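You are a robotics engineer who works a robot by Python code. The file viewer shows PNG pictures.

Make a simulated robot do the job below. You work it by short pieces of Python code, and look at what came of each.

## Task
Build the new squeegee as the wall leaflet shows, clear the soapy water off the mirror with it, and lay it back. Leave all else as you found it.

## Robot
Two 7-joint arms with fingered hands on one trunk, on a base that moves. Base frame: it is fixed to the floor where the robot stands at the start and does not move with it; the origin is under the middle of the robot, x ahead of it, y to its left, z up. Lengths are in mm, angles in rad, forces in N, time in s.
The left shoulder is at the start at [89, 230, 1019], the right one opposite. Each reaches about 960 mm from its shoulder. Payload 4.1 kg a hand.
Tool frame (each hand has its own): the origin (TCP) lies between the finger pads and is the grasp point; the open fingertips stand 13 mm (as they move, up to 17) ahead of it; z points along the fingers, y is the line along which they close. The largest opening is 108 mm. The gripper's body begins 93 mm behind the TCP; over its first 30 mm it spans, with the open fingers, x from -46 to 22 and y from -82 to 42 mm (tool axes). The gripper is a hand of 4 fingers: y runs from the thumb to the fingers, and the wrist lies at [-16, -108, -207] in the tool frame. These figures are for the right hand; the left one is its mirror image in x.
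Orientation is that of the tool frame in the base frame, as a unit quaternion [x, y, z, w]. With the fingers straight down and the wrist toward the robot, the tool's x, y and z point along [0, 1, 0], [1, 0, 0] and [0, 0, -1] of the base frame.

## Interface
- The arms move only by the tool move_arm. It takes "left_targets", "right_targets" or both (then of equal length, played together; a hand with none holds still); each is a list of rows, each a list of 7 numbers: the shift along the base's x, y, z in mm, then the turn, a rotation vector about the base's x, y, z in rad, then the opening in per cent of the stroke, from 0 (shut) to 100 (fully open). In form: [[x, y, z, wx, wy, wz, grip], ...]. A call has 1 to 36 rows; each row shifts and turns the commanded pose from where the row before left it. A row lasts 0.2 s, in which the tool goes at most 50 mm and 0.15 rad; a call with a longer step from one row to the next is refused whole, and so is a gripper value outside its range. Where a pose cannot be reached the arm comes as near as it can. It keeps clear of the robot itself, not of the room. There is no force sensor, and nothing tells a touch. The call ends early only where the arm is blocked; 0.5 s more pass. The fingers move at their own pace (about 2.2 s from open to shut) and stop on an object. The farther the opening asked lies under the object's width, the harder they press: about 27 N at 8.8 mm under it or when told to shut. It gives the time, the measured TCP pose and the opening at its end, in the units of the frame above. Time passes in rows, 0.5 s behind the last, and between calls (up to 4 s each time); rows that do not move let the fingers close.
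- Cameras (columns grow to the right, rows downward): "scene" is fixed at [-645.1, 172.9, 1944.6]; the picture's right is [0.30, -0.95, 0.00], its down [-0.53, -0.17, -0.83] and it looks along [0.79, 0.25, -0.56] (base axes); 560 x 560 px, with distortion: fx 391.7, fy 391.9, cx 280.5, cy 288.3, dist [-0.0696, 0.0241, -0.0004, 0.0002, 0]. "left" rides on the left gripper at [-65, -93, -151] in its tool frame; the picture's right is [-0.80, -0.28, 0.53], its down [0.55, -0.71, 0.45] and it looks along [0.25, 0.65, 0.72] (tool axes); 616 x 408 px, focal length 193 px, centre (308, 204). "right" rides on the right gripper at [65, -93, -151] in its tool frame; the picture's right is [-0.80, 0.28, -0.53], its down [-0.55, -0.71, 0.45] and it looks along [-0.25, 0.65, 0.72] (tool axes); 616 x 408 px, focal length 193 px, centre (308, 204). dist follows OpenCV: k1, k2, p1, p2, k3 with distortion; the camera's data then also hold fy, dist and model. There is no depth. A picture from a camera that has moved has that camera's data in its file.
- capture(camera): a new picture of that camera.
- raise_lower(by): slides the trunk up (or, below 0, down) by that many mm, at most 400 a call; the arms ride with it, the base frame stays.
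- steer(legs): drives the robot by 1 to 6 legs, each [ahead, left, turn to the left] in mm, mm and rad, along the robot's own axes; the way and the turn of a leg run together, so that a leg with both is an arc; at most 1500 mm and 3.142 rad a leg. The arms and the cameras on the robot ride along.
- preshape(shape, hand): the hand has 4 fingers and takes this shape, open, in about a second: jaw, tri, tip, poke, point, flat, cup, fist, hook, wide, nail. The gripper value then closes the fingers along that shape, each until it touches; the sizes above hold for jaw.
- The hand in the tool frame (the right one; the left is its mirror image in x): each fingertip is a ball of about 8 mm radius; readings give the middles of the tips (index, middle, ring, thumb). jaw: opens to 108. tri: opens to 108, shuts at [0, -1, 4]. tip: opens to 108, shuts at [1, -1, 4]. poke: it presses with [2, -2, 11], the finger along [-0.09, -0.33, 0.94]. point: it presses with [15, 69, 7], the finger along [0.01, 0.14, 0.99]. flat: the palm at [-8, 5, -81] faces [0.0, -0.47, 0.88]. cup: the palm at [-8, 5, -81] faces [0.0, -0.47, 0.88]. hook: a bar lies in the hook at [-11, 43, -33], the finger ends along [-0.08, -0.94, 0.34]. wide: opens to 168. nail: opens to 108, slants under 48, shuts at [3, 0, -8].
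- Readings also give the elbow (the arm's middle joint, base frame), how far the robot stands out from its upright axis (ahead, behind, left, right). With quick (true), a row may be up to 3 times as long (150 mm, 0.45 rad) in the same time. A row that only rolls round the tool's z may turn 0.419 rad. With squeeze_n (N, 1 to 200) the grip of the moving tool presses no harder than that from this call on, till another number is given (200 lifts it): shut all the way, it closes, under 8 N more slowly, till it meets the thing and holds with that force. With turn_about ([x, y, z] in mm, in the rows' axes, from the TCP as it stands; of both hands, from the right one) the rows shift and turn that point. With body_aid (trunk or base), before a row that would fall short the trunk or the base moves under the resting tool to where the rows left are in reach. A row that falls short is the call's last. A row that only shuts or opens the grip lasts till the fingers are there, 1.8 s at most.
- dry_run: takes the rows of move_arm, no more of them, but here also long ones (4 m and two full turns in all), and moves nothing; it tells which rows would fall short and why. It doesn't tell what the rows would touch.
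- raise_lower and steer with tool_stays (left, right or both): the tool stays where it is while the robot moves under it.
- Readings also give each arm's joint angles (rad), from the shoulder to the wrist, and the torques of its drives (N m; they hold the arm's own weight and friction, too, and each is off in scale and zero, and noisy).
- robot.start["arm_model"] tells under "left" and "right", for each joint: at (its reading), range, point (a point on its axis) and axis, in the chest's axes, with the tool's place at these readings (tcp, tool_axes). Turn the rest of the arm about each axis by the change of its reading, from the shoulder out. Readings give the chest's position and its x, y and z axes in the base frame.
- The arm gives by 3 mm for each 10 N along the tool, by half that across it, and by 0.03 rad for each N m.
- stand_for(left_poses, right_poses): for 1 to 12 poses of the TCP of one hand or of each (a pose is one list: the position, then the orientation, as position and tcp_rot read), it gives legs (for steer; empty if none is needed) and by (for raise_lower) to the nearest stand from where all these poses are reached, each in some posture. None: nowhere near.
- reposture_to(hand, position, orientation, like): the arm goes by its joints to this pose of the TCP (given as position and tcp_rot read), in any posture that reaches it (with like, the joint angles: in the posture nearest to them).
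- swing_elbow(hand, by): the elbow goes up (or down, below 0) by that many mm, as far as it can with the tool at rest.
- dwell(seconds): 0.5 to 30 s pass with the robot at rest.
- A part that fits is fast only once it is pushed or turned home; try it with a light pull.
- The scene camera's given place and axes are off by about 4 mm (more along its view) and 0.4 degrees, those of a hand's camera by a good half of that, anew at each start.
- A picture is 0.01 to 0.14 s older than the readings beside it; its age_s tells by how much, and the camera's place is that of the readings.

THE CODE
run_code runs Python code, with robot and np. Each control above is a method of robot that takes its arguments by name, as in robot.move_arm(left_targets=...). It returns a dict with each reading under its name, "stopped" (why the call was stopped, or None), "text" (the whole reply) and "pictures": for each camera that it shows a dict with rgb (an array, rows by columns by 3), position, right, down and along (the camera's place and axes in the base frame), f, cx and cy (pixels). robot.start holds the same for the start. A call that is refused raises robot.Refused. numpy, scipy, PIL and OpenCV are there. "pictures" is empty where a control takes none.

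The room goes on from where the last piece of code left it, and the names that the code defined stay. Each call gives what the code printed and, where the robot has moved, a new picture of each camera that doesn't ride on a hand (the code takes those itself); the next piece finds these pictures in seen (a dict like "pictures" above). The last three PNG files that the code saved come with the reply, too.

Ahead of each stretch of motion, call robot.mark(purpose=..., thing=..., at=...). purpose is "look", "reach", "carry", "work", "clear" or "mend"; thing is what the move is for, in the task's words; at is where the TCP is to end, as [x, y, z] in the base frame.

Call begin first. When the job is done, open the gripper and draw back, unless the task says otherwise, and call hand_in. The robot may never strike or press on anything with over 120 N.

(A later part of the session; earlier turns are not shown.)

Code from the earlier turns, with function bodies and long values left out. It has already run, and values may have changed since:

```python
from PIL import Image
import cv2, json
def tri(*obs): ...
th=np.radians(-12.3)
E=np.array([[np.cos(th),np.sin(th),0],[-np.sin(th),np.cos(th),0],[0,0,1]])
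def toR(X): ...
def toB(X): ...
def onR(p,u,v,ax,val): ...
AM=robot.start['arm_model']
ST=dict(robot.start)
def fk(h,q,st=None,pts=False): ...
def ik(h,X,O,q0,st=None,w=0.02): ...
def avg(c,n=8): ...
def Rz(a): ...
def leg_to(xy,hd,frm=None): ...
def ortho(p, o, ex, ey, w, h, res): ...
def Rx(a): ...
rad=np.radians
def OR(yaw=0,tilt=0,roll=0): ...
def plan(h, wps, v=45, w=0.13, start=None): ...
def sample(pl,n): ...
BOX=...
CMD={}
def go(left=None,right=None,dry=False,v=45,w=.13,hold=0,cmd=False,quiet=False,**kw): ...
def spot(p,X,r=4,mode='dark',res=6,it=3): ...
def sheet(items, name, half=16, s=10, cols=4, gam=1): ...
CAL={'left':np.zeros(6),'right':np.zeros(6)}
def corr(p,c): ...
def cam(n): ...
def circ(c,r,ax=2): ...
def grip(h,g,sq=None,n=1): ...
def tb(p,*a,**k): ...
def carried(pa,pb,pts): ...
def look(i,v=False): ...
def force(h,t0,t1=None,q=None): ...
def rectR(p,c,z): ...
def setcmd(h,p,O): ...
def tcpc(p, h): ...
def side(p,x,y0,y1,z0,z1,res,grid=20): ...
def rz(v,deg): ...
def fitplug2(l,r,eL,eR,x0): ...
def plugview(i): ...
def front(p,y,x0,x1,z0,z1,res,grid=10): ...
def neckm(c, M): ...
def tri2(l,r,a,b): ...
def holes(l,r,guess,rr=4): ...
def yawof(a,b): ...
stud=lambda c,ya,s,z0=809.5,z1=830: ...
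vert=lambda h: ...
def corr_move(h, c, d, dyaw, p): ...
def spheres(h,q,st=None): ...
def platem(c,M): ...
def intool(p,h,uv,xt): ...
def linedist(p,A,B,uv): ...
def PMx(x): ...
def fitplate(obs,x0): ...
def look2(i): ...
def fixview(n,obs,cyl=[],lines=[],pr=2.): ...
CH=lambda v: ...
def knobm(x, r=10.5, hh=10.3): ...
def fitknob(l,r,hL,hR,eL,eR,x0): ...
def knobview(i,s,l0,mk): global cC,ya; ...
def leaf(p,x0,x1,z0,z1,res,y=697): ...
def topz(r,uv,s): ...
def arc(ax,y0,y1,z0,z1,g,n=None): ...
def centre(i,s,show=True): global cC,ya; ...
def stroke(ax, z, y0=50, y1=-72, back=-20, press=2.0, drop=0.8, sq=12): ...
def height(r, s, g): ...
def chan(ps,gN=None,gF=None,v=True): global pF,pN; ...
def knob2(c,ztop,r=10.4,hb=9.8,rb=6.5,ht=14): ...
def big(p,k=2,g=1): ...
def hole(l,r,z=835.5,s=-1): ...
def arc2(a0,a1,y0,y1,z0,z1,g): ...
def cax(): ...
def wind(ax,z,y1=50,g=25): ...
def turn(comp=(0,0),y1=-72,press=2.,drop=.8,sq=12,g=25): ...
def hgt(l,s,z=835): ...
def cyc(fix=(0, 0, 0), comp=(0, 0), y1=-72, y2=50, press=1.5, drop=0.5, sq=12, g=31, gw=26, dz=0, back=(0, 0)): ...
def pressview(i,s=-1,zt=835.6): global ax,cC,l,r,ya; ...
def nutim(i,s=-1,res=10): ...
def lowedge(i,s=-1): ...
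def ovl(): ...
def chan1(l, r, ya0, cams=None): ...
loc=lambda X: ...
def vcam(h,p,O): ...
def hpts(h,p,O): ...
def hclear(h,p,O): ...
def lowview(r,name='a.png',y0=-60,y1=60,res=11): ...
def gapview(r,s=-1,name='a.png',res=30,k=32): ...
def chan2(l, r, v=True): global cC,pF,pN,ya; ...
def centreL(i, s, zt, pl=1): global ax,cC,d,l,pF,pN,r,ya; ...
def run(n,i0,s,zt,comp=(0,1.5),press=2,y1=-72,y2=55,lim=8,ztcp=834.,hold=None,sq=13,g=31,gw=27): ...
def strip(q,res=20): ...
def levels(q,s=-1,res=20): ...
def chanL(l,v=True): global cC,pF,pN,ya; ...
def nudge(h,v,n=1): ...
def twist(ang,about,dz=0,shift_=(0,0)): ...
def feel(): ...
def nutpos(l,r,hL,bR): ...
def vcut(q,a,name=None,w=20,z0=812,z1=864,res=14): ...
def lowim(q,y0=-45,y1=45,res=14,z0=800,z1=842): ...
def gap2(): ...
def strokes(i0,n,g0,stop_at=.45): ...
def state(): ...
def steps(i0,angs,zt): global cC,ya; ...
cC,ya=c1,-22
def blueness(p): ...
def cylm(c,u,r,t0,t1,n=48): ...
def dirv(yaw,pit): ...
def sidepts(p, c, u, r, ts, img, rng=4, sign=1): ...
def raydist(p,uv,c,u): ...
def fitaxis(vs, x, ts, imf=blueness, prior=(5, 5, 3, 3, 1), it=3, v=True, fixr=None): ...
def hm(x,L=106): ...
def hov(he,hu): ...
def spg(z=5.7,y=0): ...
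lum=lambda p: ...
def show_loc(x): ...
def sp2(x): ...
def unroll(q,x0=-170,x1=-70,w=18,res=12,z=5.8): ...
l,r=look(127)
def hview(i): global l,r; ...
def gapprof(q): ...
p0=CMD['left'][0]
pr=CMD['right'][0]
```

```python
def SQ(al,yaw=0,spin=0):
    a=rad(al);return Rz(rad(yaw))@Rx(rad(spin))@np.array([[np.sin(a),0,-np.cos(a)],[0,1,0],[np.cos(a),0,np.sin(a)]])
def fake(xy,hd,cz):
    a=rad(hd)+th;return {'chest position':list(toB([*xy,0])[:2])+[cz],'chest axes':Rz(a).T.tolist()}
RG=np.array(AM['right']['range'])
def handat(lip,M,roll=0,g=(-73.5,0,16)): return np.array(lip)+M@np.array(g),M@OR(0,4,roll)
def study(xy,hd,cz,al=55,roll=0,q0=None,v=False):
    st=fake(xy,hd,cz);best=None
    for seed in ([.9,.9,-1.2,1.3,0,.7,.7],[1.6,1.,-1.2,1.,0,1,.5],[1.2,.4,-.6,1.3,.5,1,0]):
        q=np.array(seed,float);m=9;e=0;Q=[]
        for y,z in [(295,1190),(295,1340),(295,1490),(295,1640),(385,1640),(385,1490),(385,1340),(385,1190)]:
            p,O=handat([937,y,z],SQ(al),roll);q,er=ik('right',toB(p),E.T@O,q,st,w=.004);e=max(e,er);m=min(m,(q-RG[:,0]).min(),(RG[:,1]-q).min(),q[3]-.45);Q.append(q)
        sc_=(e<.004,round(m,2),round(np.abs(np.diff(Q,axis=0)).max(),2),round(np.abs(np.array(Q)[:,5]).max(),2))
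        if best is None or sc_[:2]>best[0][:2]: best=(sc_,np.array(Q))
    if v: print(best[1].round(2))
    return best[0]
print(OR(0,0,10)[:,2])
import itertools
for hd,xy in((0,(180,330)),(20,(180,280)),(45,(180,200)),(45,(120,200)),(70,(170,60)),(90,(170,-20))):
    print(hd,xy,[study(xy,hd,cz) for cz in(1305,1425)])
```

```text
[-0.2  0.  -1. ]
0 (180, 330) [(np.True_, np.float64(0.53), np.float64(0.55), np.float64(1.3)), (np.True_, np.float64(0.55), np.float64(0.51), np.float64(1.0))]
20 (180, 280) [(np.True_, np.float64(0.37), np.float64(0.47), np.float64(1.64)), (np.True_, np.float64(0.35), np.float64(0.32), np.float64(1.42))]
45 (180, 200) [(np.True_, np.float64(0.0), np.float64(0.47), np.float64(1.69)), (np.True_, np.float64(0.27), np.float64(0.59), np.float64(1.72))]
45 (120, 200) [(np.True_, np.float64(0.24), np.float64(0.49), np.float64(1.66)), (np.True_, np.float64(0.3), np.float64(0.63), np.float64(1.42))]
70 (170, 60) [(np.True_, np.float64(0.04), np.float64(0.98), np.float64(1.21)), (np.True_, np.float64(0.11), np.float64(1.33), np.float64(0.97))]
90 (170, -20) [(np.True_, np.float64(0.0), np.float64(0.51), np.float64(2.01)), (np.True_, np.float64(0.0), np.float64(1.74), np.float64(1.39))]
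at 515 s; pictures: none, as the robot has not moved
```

```python
for xy in((180,330),(150,240),(100,240),(150,180)):
  for hd in(0,15):
    print(hd,xy,[study(xy,hd,cz) for cz in(1305,1425)])
study((150,240),0,1425,v=True)
sc=avg('scene',16);print({k:v for k,v in sc.items() if k!='rgb'})
print(robot.start['pictures'].keys(),robot.start['stands out'])
P0=robot.start['pictures']
Image.fromarray(np.vstack([big(P0['left']),big(P0['right'])])).save('a.png')
Image.fromarray(big(P0['scene'])).save('b.png')
```

```text
0 (180, 330) [(np.True_, np.float64(0.53), np.float64(0.55), np.float64(1.3)), (np.True_, np.float64(0.55), np.float64(0.51), np.float64(1.0))]
15 (180, 330) [(np.True_, np.float64(0.43), np.float64(0.48), np.float64(1.52)), (np.True_, np.float64(0.49), np.float64(0.35), np.float64(1.52))]
0 (150, 240) [(np.False_, np.float64(-0.09), np.float64(0.87), np.float64(1.37)), (np.True_, np.float64(0.69), np.float64(0.44), np.float64(1.01))]
15 (150, 240) [(np.True_, np.float64(0.38), np.float64(1.25), np.float64(1.16)), (np.True_, np.float64(0.5), np.float64(0.32), np.float64(1.51))]
0 (100, 240) [(np.False_, np.float64(-0.2), np.float64(0.66), np.float64(1.26)), (np.True_, np.float64(0.29), np.float64(0.67), np.float64(1.06))]
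15 (100, 240) [(np.True_, np.float64(0.1), np.float64(0.79), np.float64(1.36)), (np.True_, np.float64(0.69), np.float64(0.44), np.float64(1.07))]
0 (150, 180) [(np.False_, np.float64(-0.09), np.float64(0.94), np.float64(1.41)), (np.True_, np.float64(0.48), np.float64(0.42), np.float64(1.04))]
15 (150, 180) [(np.True_, np.float64(0.32), np.float64(1.06), np.float64(1.18)), (np.True_, np.float64(0.45), np.float64(0.34), np.float64(1.52))]
[[ 1.4  0.7 -1.6  1.7  0.8 -0.4  0. ]
 [ 1.7  0.8 -1.6  1.8  1.2 -0.5 -0.1]
 [ 1.9  0.8 -1.4  1.6  1.7 -0.7 -0.4]
 [ 2.   0.7 -1.2  1.3  1.9 -1.  -0.6]
 [ 2.1  0.5 -1.2  1.1  1.9 -1.  -0.6]
 [ 1.9  0.6 -1.4  1.5  1.6 -0.8 -0.3]
 [ 1.6  0.5 -1.4  1.6  1.2 -0.6 -0.1]
 [ 1.4  0.4 -1.4  1.5  0.8 -0.6 -0.1]]
{'position': array([-645.1,  172.9, 1944.6]), 'right': array([ 0.3, -1. ,  0. ]), 'down': array([-0.5, -0.2, -0.8]), 'along': array([ 0.8,  0.2, -0.6]), 'f': 391.7, 'cx': 280.5, 'cy': 288.3, 'fy': 391.9, 'dist': array([-0.1,  0. , -0. ,  0. ,  0. ]), 'model': 'radial', 'age_s': 0.095}
dict_keys(['scene', 'right', 'left']) [761.0, 289.0, 509.0, 322.0]
at 518 s; pictures: a.png, b.png
```

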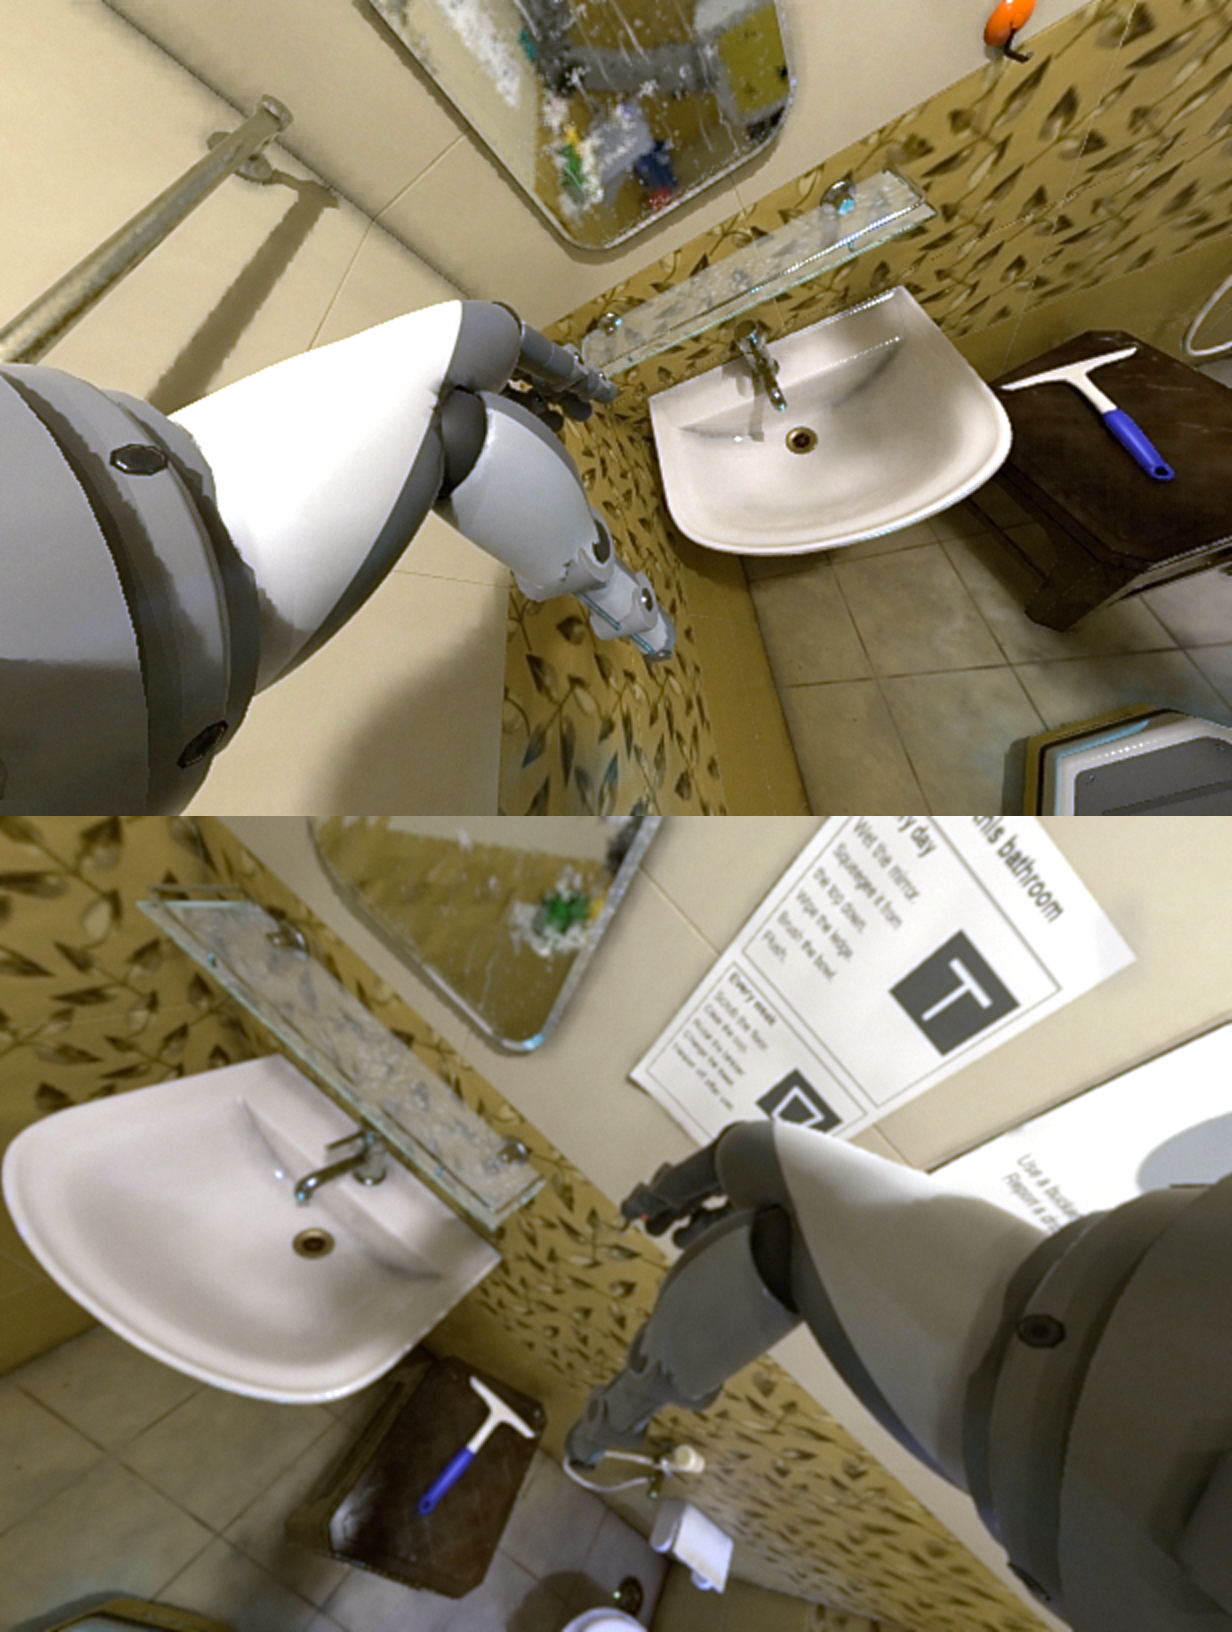

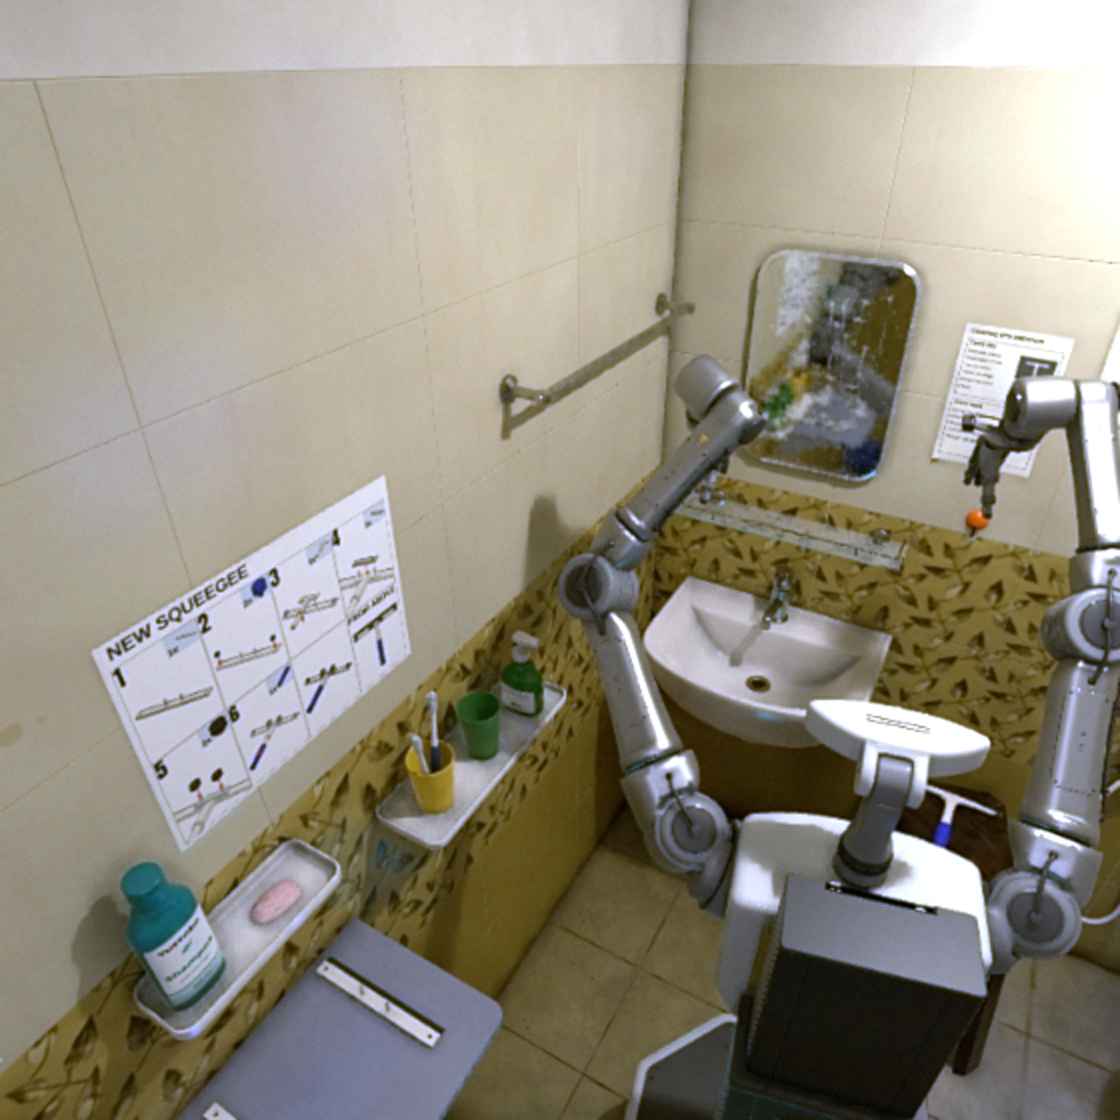

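```python
L0=corr(P0['left'],CAL['left']);R0=corr(P0['right'],CAL['right'])
print('stool foot',onR(L0,526,313,2,0),onR(L0,514,307,2,0),'top corner',[toR(tri((L0,*a),(R0,*b))[0]) for a,b in(((577,238),(212.5,346)),((501,194),(236,281)))])
for z in(460,480): print(z,[onR(L0,u,v,2,z).round() for u,v in((550,280),(568,283),(497,200))],[onR(R0,u,v,2,z).round() for u,v in((164,365),(172,372),(232,388))])
for z in(250,300,350): print('base',z,[toB(onR(L0,u,v,2,z)).round() for u,v in((517,372),(578,354),(615,364))])
print('sink',[onR(L0,u,v,2,830).round() for u,v in((345,268),(390,277),(450,264),(495,240),(506,215))])
def wall(p,x,y0,y1,z0,z1,res,grid=50,g=.8):
    im=ortho(p,[x,y1,z1],[0,-1,0],[0,0,-1],y1-y0,z1-z0,res).astype(float);im=np.ascontiguousarray(((im/np.percentile(im.reshape(-1,3),98,axis=0)).clip(0,1)**g*255).astype(np.uint8))
    if grid:
      for y in np.arange(np.ceil(y0/grid)*grid,y1,grid):
        cv2.putText(im,str(int(y)),(int((y1-y)*res)-12,12),0,.4,(255,0,0))
        for z in np.arange(np.ceil(z0/grid)*grid,z1,grid): cv2.drawMarker(im,(int((y1-y)*res),int((z1-z)*res)),(255,0,0),0,5,1)
      for z in np.arange(np.ceil(z0/grid)*grid,z1,grid): cv2.putText(im,str(int(z)),(0,int((z1-z)*res)+4),0,.4,(255,0,0))
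    return im
Image.fromarray(np.hstack([wall(q,937,140,540,1020,1700,1.3) for q in(sc,L0,R0)])).save('a.png')
```

```text
stool foot [433.7  -3.2   0. ] [464.5  25.7   0. ] top corner [array([ 620.7, -154.5,  456.2]), array([845.6, -58.4, 490. ])]
460 [array([515., -13., 460.]), array([498., -47., 460.]), array([838., -45., 460.])] [array([499., -54., 460.]), array([497., -92., 460.]), array([ 557., -316.,  460.])]
480 [array([514.,  -6., 480.]), array([497., -39., 480.]), array([830., -38., 480.])] [array([500., -52., 480.]), array([498., -90., 480.]), array([ 557., -309.,  480.])]
base 250 [array([291., 126., 250.]), array([289., -73., 250.]), array([ 245., -133.,  250.])]
base 300 [array([299., 130., 300.]), array([297., -61., 300.]), array([ 255., -118.,  300.])]
base 350 [array([307., 134., 350.]), array([306., -48., 350.]), array([ 265., -103.,  350.])]
sink [array([626., 559., 830.]), array([565., 425., 830.]), array([562., 266., 830.]), array([592., 149., 830.]), array([645.,  96., 830.])]
at 518 s; pictures: a.png
```

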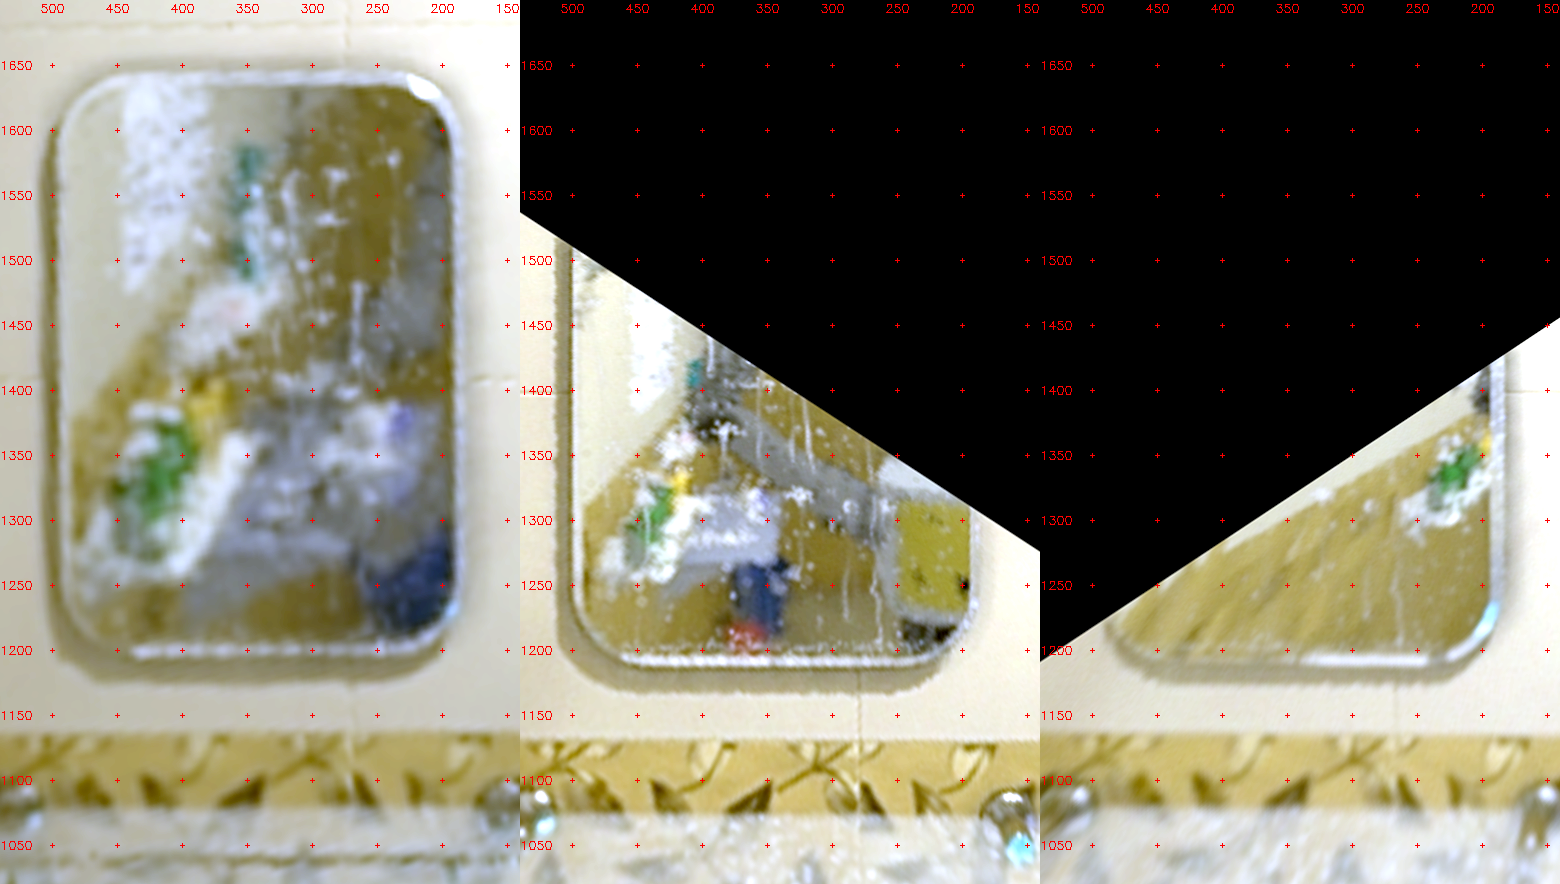

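```python
nA=spot(l,CH([-20.3,-21,22.8]),4,it=5)[1];nB=spot(l,CH([-20.3,27,22.8]),4,it=5)[1]
cC=CH([-20.3,3,0]);pN,pF=CH([0,-99,0]),CH([0,99,0]);cC,ya=chan([l,r]);print(loc(nA),loc(nB))
OG=OR(ya,4,6);tips_=np.array([[9,17,4],[-10,17,4],[-28,17,0],[0,-17,3.]])
tG=CH([-52,0,0]);tG[2]=815.4-(tips_@OG.T)[:,2].mean();print(tG,[loc(tG+OG@t) for t in tips_])
p0=CMD['left'][0];pr=CMD['right'][0]
PARK=(np.array([-633,300,1170.]),OR(5,50))
WL=[(p0+[0,0,30],OR(-21,4),36,18),(p0+[-45,-45,95],OR(-16,12),36),(PARK[0],PARK[1],36)]
WR=[(pr+[4,-2,34],OR(68,34),8,22),(tG+[40,-18,66],OR(25,12,3),30),(tG+[3,0,44],OG,38),(tG+[0,0,32],OG,38,14)]
go(left=WL,right=WR,cmd=True,dry=True)
def both(WL,WR):
    pl={h:plan(h,x,45,.13,CMD[h]) for h,x in(('left',WL),('right',WR))};n=max(int(np.ceil(p[0][-1])) for p in pl.values());S={h:sample(pl[h],n) for h in pl}
    print([round(min(np.linalg.norm(a-b)-ra-rb for a,ra in hpts('left',S['left'][0][i],S['left'][1][i]) for b,rb in hpts('right',S['right'][0][i],S['right'][1][i]))) for i in range(n+1)])
both(WL,WR)
```

```text
channel [-303.6  512.1  809.5] yaw -26.71 len 201.1
[  8.7 -21.5  22.8] [ 5.7 26.3 22.8]
[-350.1  535.5  818.3] [array([-61.4,  17.2,   6.9]), array([-42.5,  17.3,   5. ]), array([-24.2,  17.2,   7.1]), array([-52.3, -16.8,   4.6])]
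left model end q [-0.55, 0.12, -0.5, 2.51, -1.33, -0.48, 1.09] err 0.681 elbow [-664. -204.  965.] min clear (32, 'fing', 'table', [-413.0, 563.0, 818.0])
right model end q [0.65, 0.38, -1.13, 1.67, 0.02, -1.58, 1.74] err 0.0 elbow [ -80.  238. 1025.] min clear (51, 'fing', 'table', [-240.0, 481.0, 831.0])
16 rows ['left hand would fall short: row 12, 13, 14, 15, 16 (row 12: joint 4 at its end (1 is at the shoulder); short by 33.0 mm and 0.07 rad; the last pose is in reach with the trunk moved by -300.0 mm; with body_aid the robot looks for a place from which the rows are in reach)']
[126, 122, 117, 129, 127, 133, 140, 138, 133, 146, 141, 140, 148, 164, 189, 207, 235]
at 520 s; pictures: scene
```

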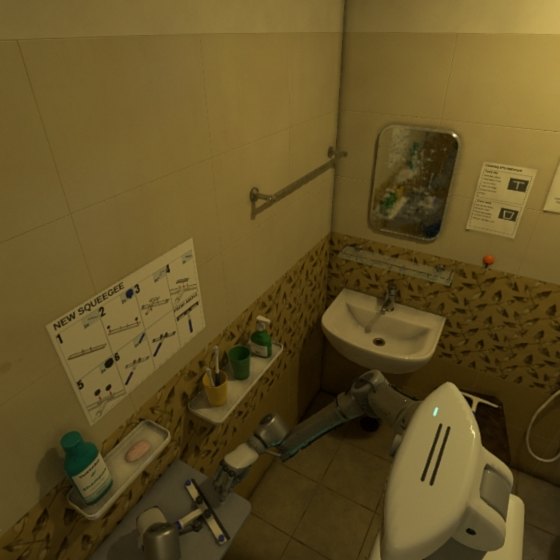

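```python
cC=np.r_[((nA+nB)/2)[:2],809.5];ya=yawof(nA,nB);print(cC,ya,np.linalg.norm(nA-nB))
Image.fromarray(np.hstack([tb(l,-470,-230,390,640,812,2.6,grid=20),tb(r,-470,-230,390,640,812,2.6,grid=20)])).save('b.png')
sheet([('L',l,CH([-20,0,10]),ovl()),('R',r,CH([0,0,10]),ovl())],'a.png',half=170,s=2,gam=.6,cols=2)
BOX.update(rail=([270,598,1495],[905,700,1545]),front=([930,-900,0],[1200,900,2500]),glass=([825,120,1060],[950,560,1100]),sink=([550,80,650],[950,590,835]),tap=([760,290,830],[930,380,990]),brush=([-70,600,1100],[30,690,1260]))
def body(xy,hd): return np.r_[xy,0],Rz(rad(hd))
B0=(np.array([-403,-93.]),90.4)
def toRoom(b,p,O=None): c,M=body(*b);return (c+M@np.array(p,float)) if O is None else (c+M@np.array(p,float),M@O)
OB_=lambda yaw,tilt=0,roll=0:Rz(rad(-90))@OR(yaw,tilt,roll)   # body frame, wrist toward the robot
PK=toRoom(B0,[470,175,1010],OB_(8,56));print(PK[0])
qL,e=ik('left',toB(PK[0]),E.T@PK[1],np.array([.3,.3,-.5,2.,0,0,1.]),w=.004);print(qL.round(2).tolist(),e)
WL=[(p0+[0,0,30],OR(-21,4),36,18),(p0+[-45,-35,85],OR(-16,12),36),(PK[0],PK[1],36)]
go(left=WL,cmd=True,dry=True)
```

```text
[-296.1  511.   809.5] -23.18865958583289 47.96197773523465
[-581.3  375.8 1010. ]
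[-0.41, 0.14, -0.52, 2.17, -1.43, -0.56, 1.31] 4.28944823034841e-05
left model end q [0.74, 0.82, -1.87, 2.23, -1.0, -2.01, 1.91] err 0.0 elbow [-880.  219. 1108.] min clear (32, 'fing', 'table', [-413.0, 563.0, 818.0])
11 rows ['every row is in reach']
at 522 s; pictures: scene, b.png, a.png
```

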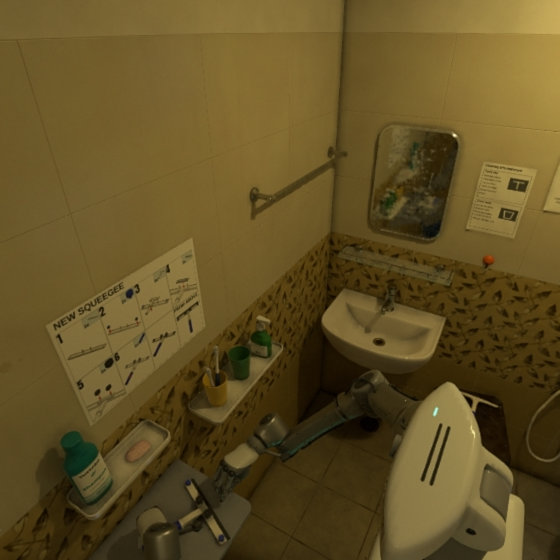

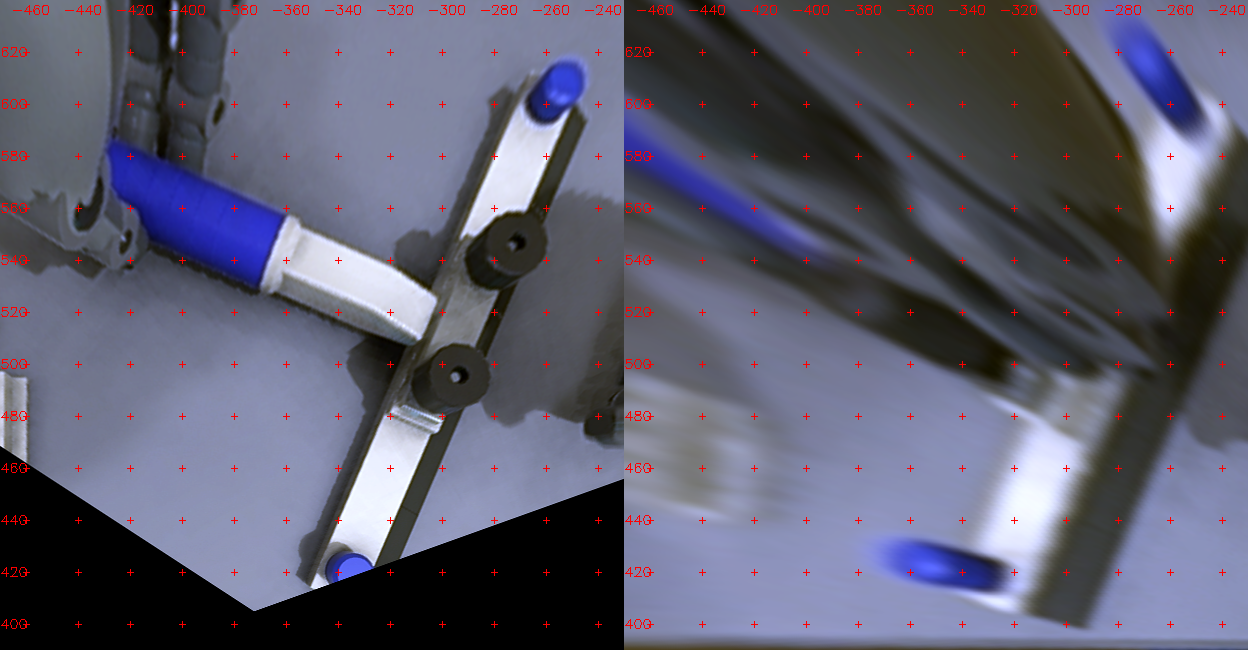

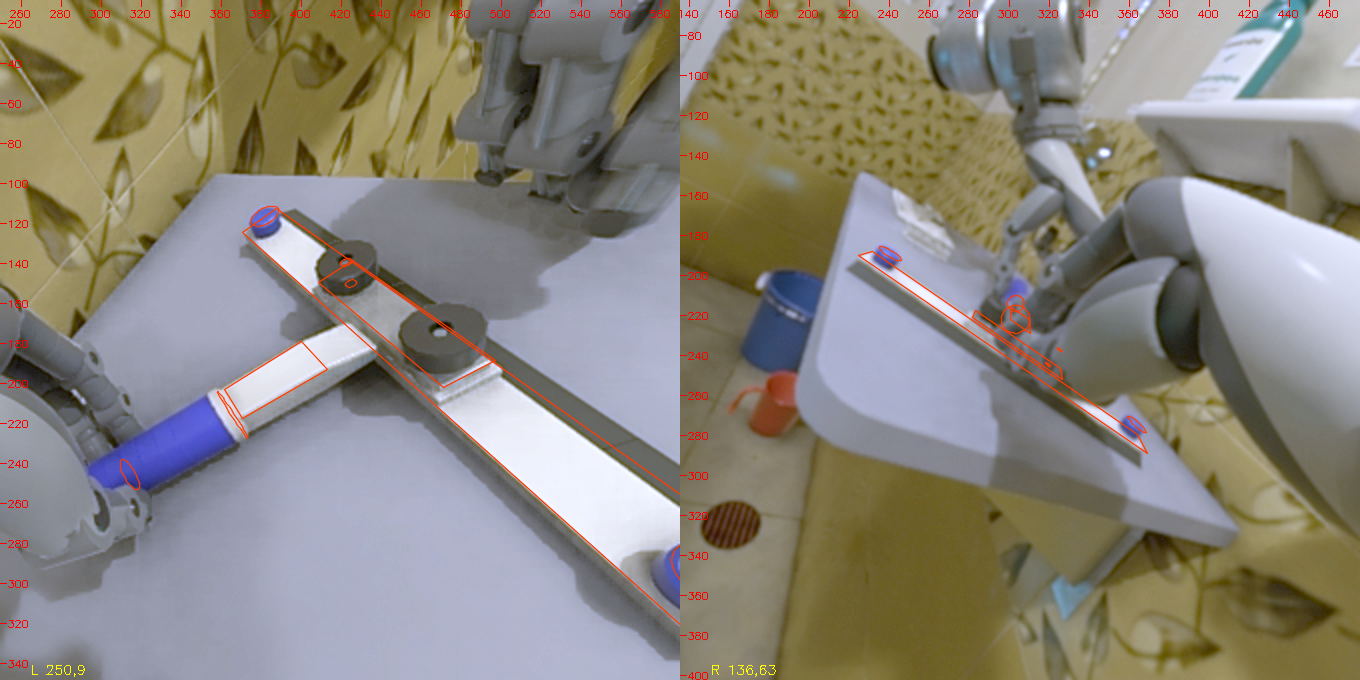

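```python
def inbody(h,q,cz=1305):
    st=fake((0,0),0,cz);X,O,ps=fk(h,q,st,True);return toR(X).round(),toR(ps[3]).round(),toR(ps[5]).round()
print('left tucked',inbody('left',qL))
SB=(np.array([125,215.]),8.)
# right: stroke postures at the stand, and a carry pose drawn back from the first stroke's start
st=fake(*SB,1428);q=np.array([1.4,.7,-1.6,1.7,.8,-.4,0]);
for y,z in [(295,1190),(295,1415),(295,1640),(385,1640),(385,1415),(385,1190)]:
    p,O=handat([935,y,z],SQ(55),6);q,er=ik('right',toB(p),E.T@O,q,st,w=.004);ps=fk('right',q,st,True)[2];print(y,z,q.round(2).tolist(),round(er,3),'elbow',toR(ps[3]).round(),'wrist',toR(ps[5]).round())
def sqpts(p,O):
    M=O@OR(0,4,6).T;lip=p-M@np.array([-73.5,0,16]);return [(lip+M@np.array(v),r_) for v,r_ in[((-10,105,4),18),((-10,-105,4),18),((-10,0,8),25),((-120,0,13),14),((-195,0,13),14)]]
def drive_clear(qs,path,cz,n=12):
    b=path[0];worst=[]
    for b1 in path[1:]:
        fr=[*toB([*b[0],0])[:2],rad(b[1])+th];lg=leg_to(b1[0],b1[1],fr);w_=[]
        for k in np.linspace(0,1,n):
            a=lg[2]*k;V=np.array([[np.sin(a),-(1-np.cos(a))],[1-np.cos(a),np.sin(a)]])/lg[2] if abs(lg[2])>1e-4 else np.eye(2)*k
            xy=b[0]+Rz(rad(b[1]))[:2,:2]@V@np.array(lg[:2]);hd=b[1]+np.degrees(a);st=fake(xy,hd,cz);S=[]
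            for h,q in qs.items(): S+=[(c,r_,h[0]+n_) for c,r_,n_ in spheres(h,q,st)]+[(toR(fk(h,q,st)[0]),40,h[0]+'tip')]
            X,O=fk('right',qs['right'],st);S+=[(c,r_,'sq') for c,r_ in sqpts(toR(X),E@O)]
            S+=[(np.r_[xy,z],250,'trunk') for z in(780,1000)]+[(np.r_[xy,250],310,'base')]
            w_.append(min((round(np.linalg.norm(c-np.clip(c,lo,hi))-r_),n_,kk,round(hd)) for c,r_,n_ in S for kk,(lo,hi) in BOX.items()))
        print(' leg',np.round(lg,2).tolist(),min(w_));b=b1
BOX['stool']=([425,-350,0],[900,30,490])
CARRY=handat([590,20,1400],SQ(58),6);qR,e=ik('right',toB(CARRY[0]),E.T@CARRY[1],np.array([1.2,.7,-1.4,2.,1.2,-.5,0]),fake((0,0),0,1428),w=.004);print('carry',qR.round(2).tolist(),e,inbody('right',qR,1428))
for path in([B0,SB],[B0,(np.array([-190,-40.]),50.),SB],[B0,(np.array([-150,20.]),35.),SB]):
    print('path');drive_clear({'left':qL,'right':qR},path,1428)
```

```text
left tucked (array([ 464.,  171., 1012.]), array([-65., 270., 945.]), array([ 232.,  155., 1037.]))
295 1190 [1.46, 0.77, -1.68, 1.65, 1.06, -0.36, -0.06] 0.0 elbow [ 615. -106. 1450.] wrist [ 784.  173. 1343.]
295 1415 [1.72, 0.88, -1.41, 1.67, 1.62, -0.7, -0.39] 0.0 elbow [ 596. -115. 1559.] wrist [ 784.  173. 1568.]
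295 1640 [1.98, 0.78, -1.18, 1.22, 1.92, -1.14, -0.64] 0.0 elbow [ 572.  -55. 1647.] wrist [ 784.  173. 1793.]
385 1640 [2.03, 0.56, -1.2, 1.0, 1.89, -1.12, -0.64] 0.0 elbow [ 572.   32. 1651.] wrist [ 784.  263. 1793.]
385 1415 [1.7, 0.66, -1.33, 1.51, 1.51, -0.78, -0.32] 0.0 elbow [ 617.  -36. 1538.] wrist [ 784.  263. 1568.]
385 1190 [1.34, 0.54, -1.41, 1.49, 1.06, -0.59, -0.19] 0.0 elbow [ 622.  -37. 1386.] wrist [ 784.  263. 1343.]
carry [1.61, 1.0, -1.23, 2.35, 1.27, -0.85, 0.15] 5.652812745572221e-06 (array([ 519.,   20., 1375.]), array([ 398., -442., 1539.]), array([ 447., -102., 1561.]))
path
 leg [631.16, -216.63, -1.44] (-40, 'ltip', 'cups', 30)
path
 leg [124.58, -186.29, -0.71] (113, 'ltip', 'cups', 54)
 leg [408.21, 71.91, -0.73] (42, 'base', 'stool', 8)
path
 leg [225.12, -179.92, -0.97] (69, 'ltip', 'cups', 50)
 leg [330.38, 81.39, -0.47] (42, 'base', 'stool', 8)
at 522 s; pictures: none, as the robot has not moved
```

```python
OG=OR(ya,4,6);tG=CH([-52,0,0]);tG[2]=815.4-(tips_@OG.T)[:,2].mean()
p0=CMD['left'][0];pr=CMD['right'][0]
WL=[(p0+[0,0,30],OR(-21,4),36,18),(p0+[-60,-25,75],OR(-16,8),36),(np.array([-600,470,930.]),OR(-5,22),36)]
WR=[(pr+[4,-2,34],OR(68,34),8,22),(tG+[40,-18,66],OR(25,12,3),30),(tG+[3,0,44],OG,38),(tG+[0,0,32],OG,38,14)]
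both(WL,WR);go(left=WL,right=WR,cmd=True,dry=True)
robot.mark(purpose='clear',thing='handle',at=list(toB(WL[-1][0])))
grip('left',34)
robot.mark(purpose='reach',thing='squeegee',at=list(toB(tG)))
go(left=WL,right=WR,cmd=True,hold=1,squeeze_n=200)
l,r=look(132)
nA=spot(r,CH([0,-24,22.8]),4,it=5)[1];nB=spot(r,CH([0,24,22.8]),4,it=5)[1];print(loc(nA),loc(nB));p,Oc=tcpc(r,'right');print(loc(p),[loc(p+Oc@np.array(t)) for t in ST['right_fingertips']])
Image.fromarray(np.vstack([big(l),big(r)])).save('b.png')
sheet([('L',l,CH([-40,0,10]),ovl()),('R',r,CH([-40,0,10]),ovl())],'a.png',half=85,s=4,gam=.6,cols=2)
```

```text
[126, 120, 114, 106, 100, 110, 110, 111, 93, 80, 73, 69, 70, 78, 91, 108, 120]
left model end q [1.14, 1.06, -2.02, 2.17, -0.32, -1.23, 2.17] err 0.0 elbow [-915.  262. 1259.] min clear (32, 'fing', 'table', [-413.0, 563.0, 818.0])
right model end q [0.64, 0.42, -1.14, 1.71, 0.03, -1.54, 1.7] err 0.0 elbow [ -65.  235. 1028.] min clear (51, 'fing', 'table', [-240.0, 481.0, 831.0])
16 rows ['every row is in reach']
left gap 37.9 at [-412.1  563.   818.2] tips [[-9.1, 25.8, 3.4], [9.2, 24.7, 5.2], [27.0, -8.2, -59.8], [2.2, -26.9, 3.1]]
left at [-599.1  470.8  929.7] err [ 0.9  0.8 -0.3] rot err deg [-0.2 -0.4 -0.1] gap 39.9 q [1.136, 1.051, -2.019, 2.169, -0.326, -1.236, 2.169] clear (116, 'fing', 'mixer')
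right at [-345.1  531.8  849.6] err [-1.2  0.3 -0.7] rot err deg [-0.1 -0.   0. ] gap 39.2 q [0.621, 0.419, -1.122, 1.717, 0.009, -1.538, 1.691] clear (65, 'fing', 'table')
["left joints allow a turn about the tool's z of: [5.934, -1.222]", "right joints allow a turn about the tool's z of: [1.222, -6.283]"]
[  2.1 -28.2  22.8] [ 6.8 11.8 22.8]
[-54.8  -1.4  40.7] [array([-64.1,  26.7,  39.3]), array([-45.5,  27.1,  37.5]), array([-27.1,  28.1,  39.9]), array([-53.8, -29.3,  34.8])]
at 530 s; pictures: scene, b.png, a.png
```

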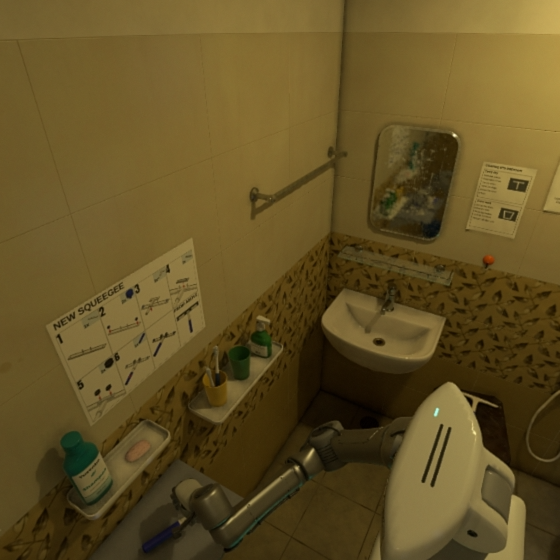

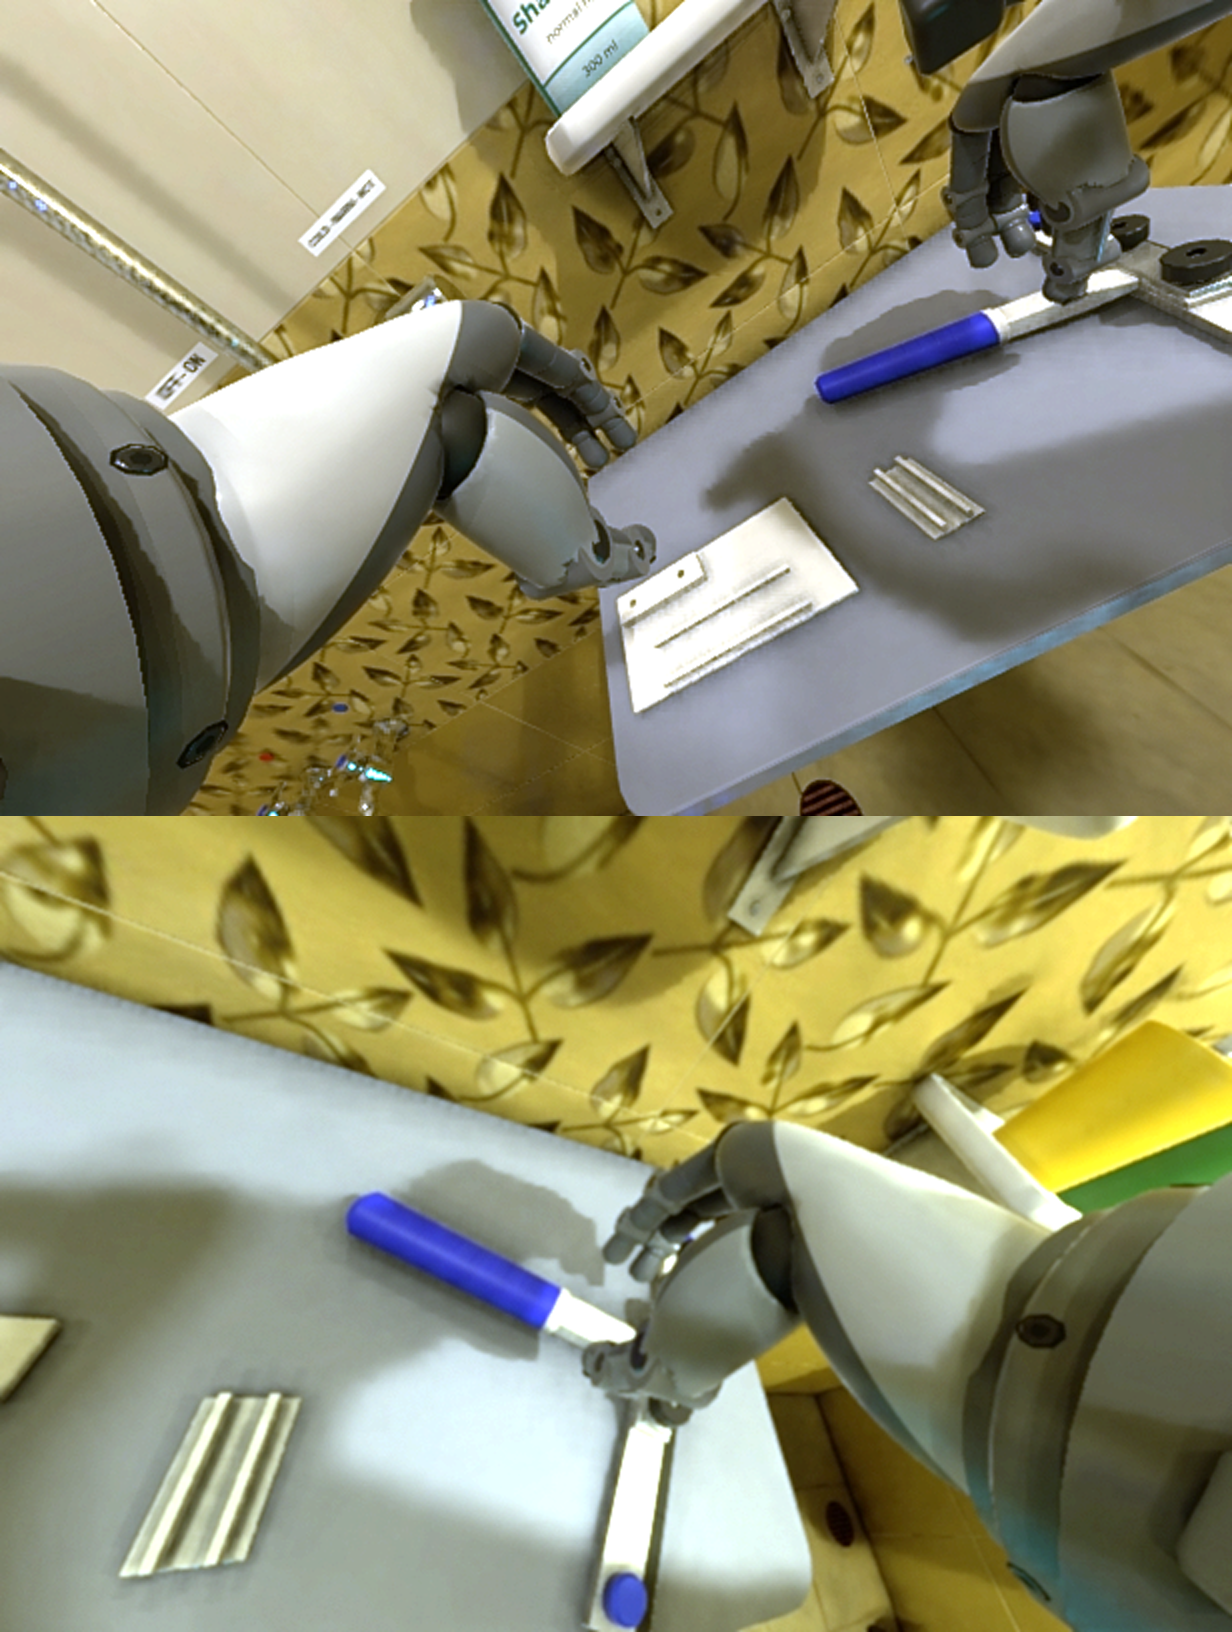

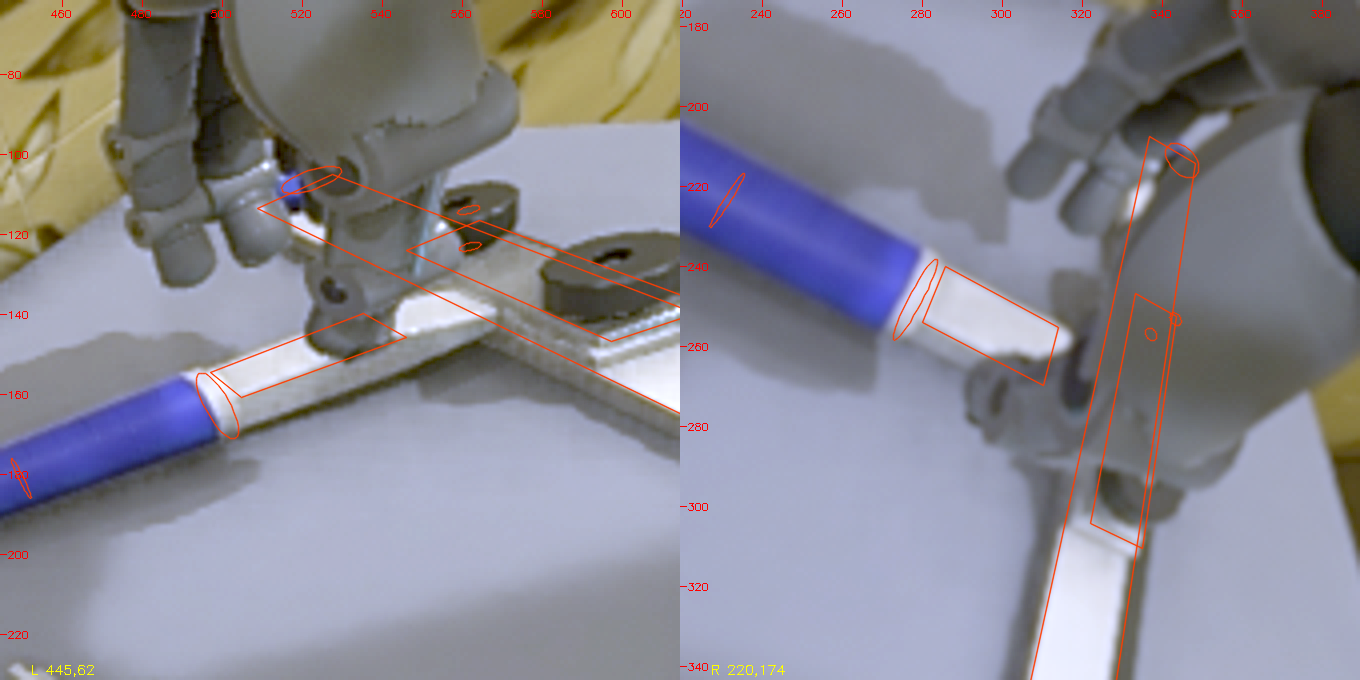

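```python
pr=CMD['right'][0];dv=rz([2.3,1.2,0],ya)
go(right=[(pr+dv+[0,0,-16],None,35,10),(pr+dv+[0,0,-31.7],None,33,6)],cmd=True,hold=1)
l,r=look(133);p,Oc=tcpc(r,'right');print(loc(p),[loc(p+Oc@np.array(t)) for t in ST['right_fingertips']])
T_=[p+Oc@np.array(t) for t in ST['right_fingertips']]
sheet([('L',l,CH([-45,0,10]),ovl()+T_),('R',r,CH([-45,0,10]),ovl()+T_)],'a.png',half=56,s=6,gam=.6,cols=2)
```

```text
right at [-340.9  531.8  818.1] err [ 0.4  0.1 -0.5] rot err deg [-0.1 -0.   0. ] gap 36.2 q [0.593, 0.407, -1.138, 1.642, -0.024, -1.463, 1.707] clear (34, 'fing', 'table')
["right joints allow a turn about the tool's z of: [1.396, -6.283]"]
[-52.    0.4   9.3] [array([-61.3,  25.7,   7.7]), array([-41.9,  25.8,   6. ]), array([-24.8,  26.7,   7.6]), array([-50.2, -26.5,   4. ])]
at 532 s; pictures: scene, a.png
```

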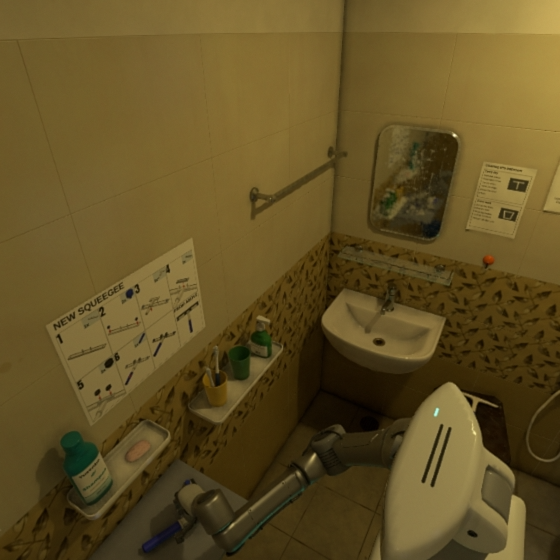

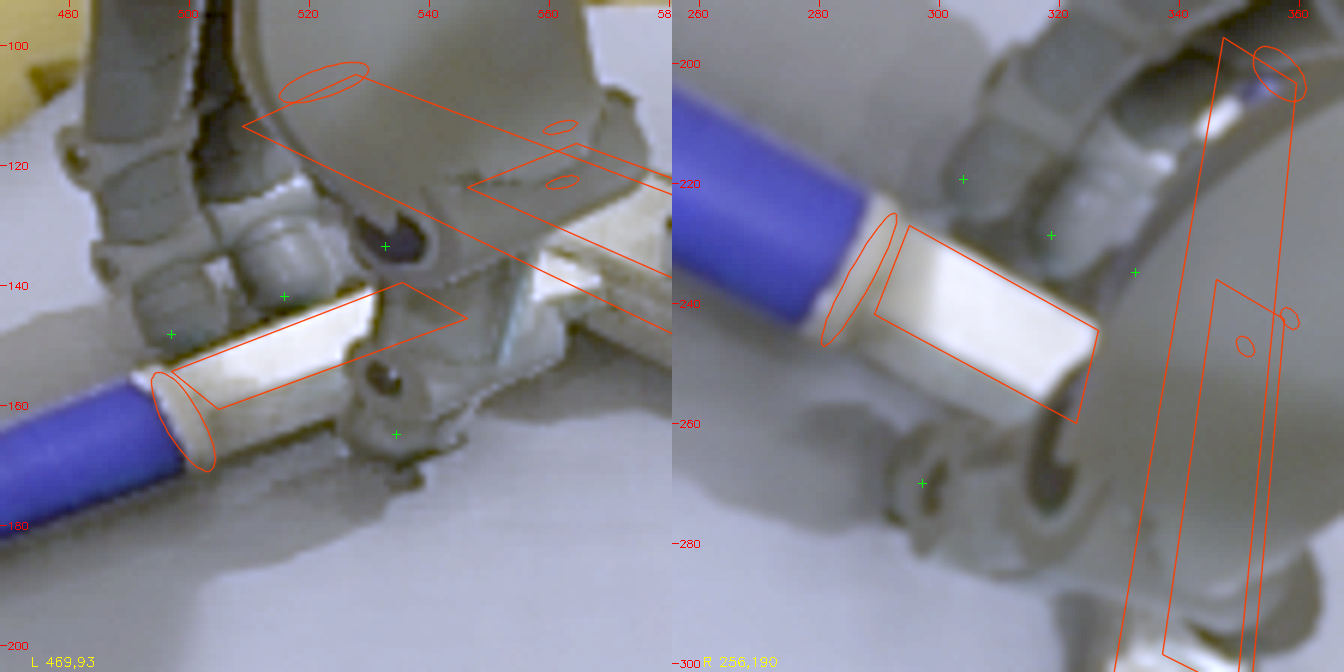

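```python
r133=r;p133,O133=tcpc(r,'right')
grip('right',0,200)
l134,r134=look(134)
robot.mark(purpose='carry',thing='squeegee',at=list(toB(CMD['right'][0]+[0,-40,60])))
pr=CMD['right'][0]
go(right=[(pr+[0,0,8],None,0,8),(pr+[0,-8,40],None,0,16)],cmd=True,hold=1)
l,r=look(135);print(ST['right_fingertips'])
def sqmodel():
    o=ovl()+[circ(CH([0,s*24,22.8]),10.2) for s in(-1,1)]+cylm(CH([0,0,5.7]),rz([1,0,0],ya),11.7,-73.5,-178)+[np.array([CH([21.5,-111,-6]),CH([21.5,111,-6])])]
    return o
m=sqmodel();mc=[carried(r133,r,x) for x in m]
sheet([('R134',r134,(300,285),m),('R135',r,(300,285),mc)],'a.png',half=115,s=3,gam=.6,cols=2)
sheet([('L134',l134,(510,130),m),('L135',l,(510,110),mc)],'b.png',half=105,s=3,gam=.6,cols=2)
```

```text
right gap 10.9 at [-341.   531.7  818.5] tips [[9.1, 11.8, 3.1], [-9.4, 11.8, 4.2], [-28.5, 11.1, 1.7], [-0.4, -15.7, 2.9]]
right at [-341.8  523.2  858.9] err [-0.5 -0.5  0.3] rot err deg [-0.1  0.1  0.1] gap 10.8 q [0.611, 0.431, -1.11, 1.768, 0.005, -1.573, 1.681] clear (75, 'fing', 'table')
["right joints allow a turn about the tool's z of: [1.047, -6.283]"]
[[7.1, 11.6, 4.1], [-9.4, 11.8, 4.2], [-28.1, 10.3, 1.1], [-0.4, -15.7, 2.9]]
at 535 s; pictures: scene, a.png, b.png
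```

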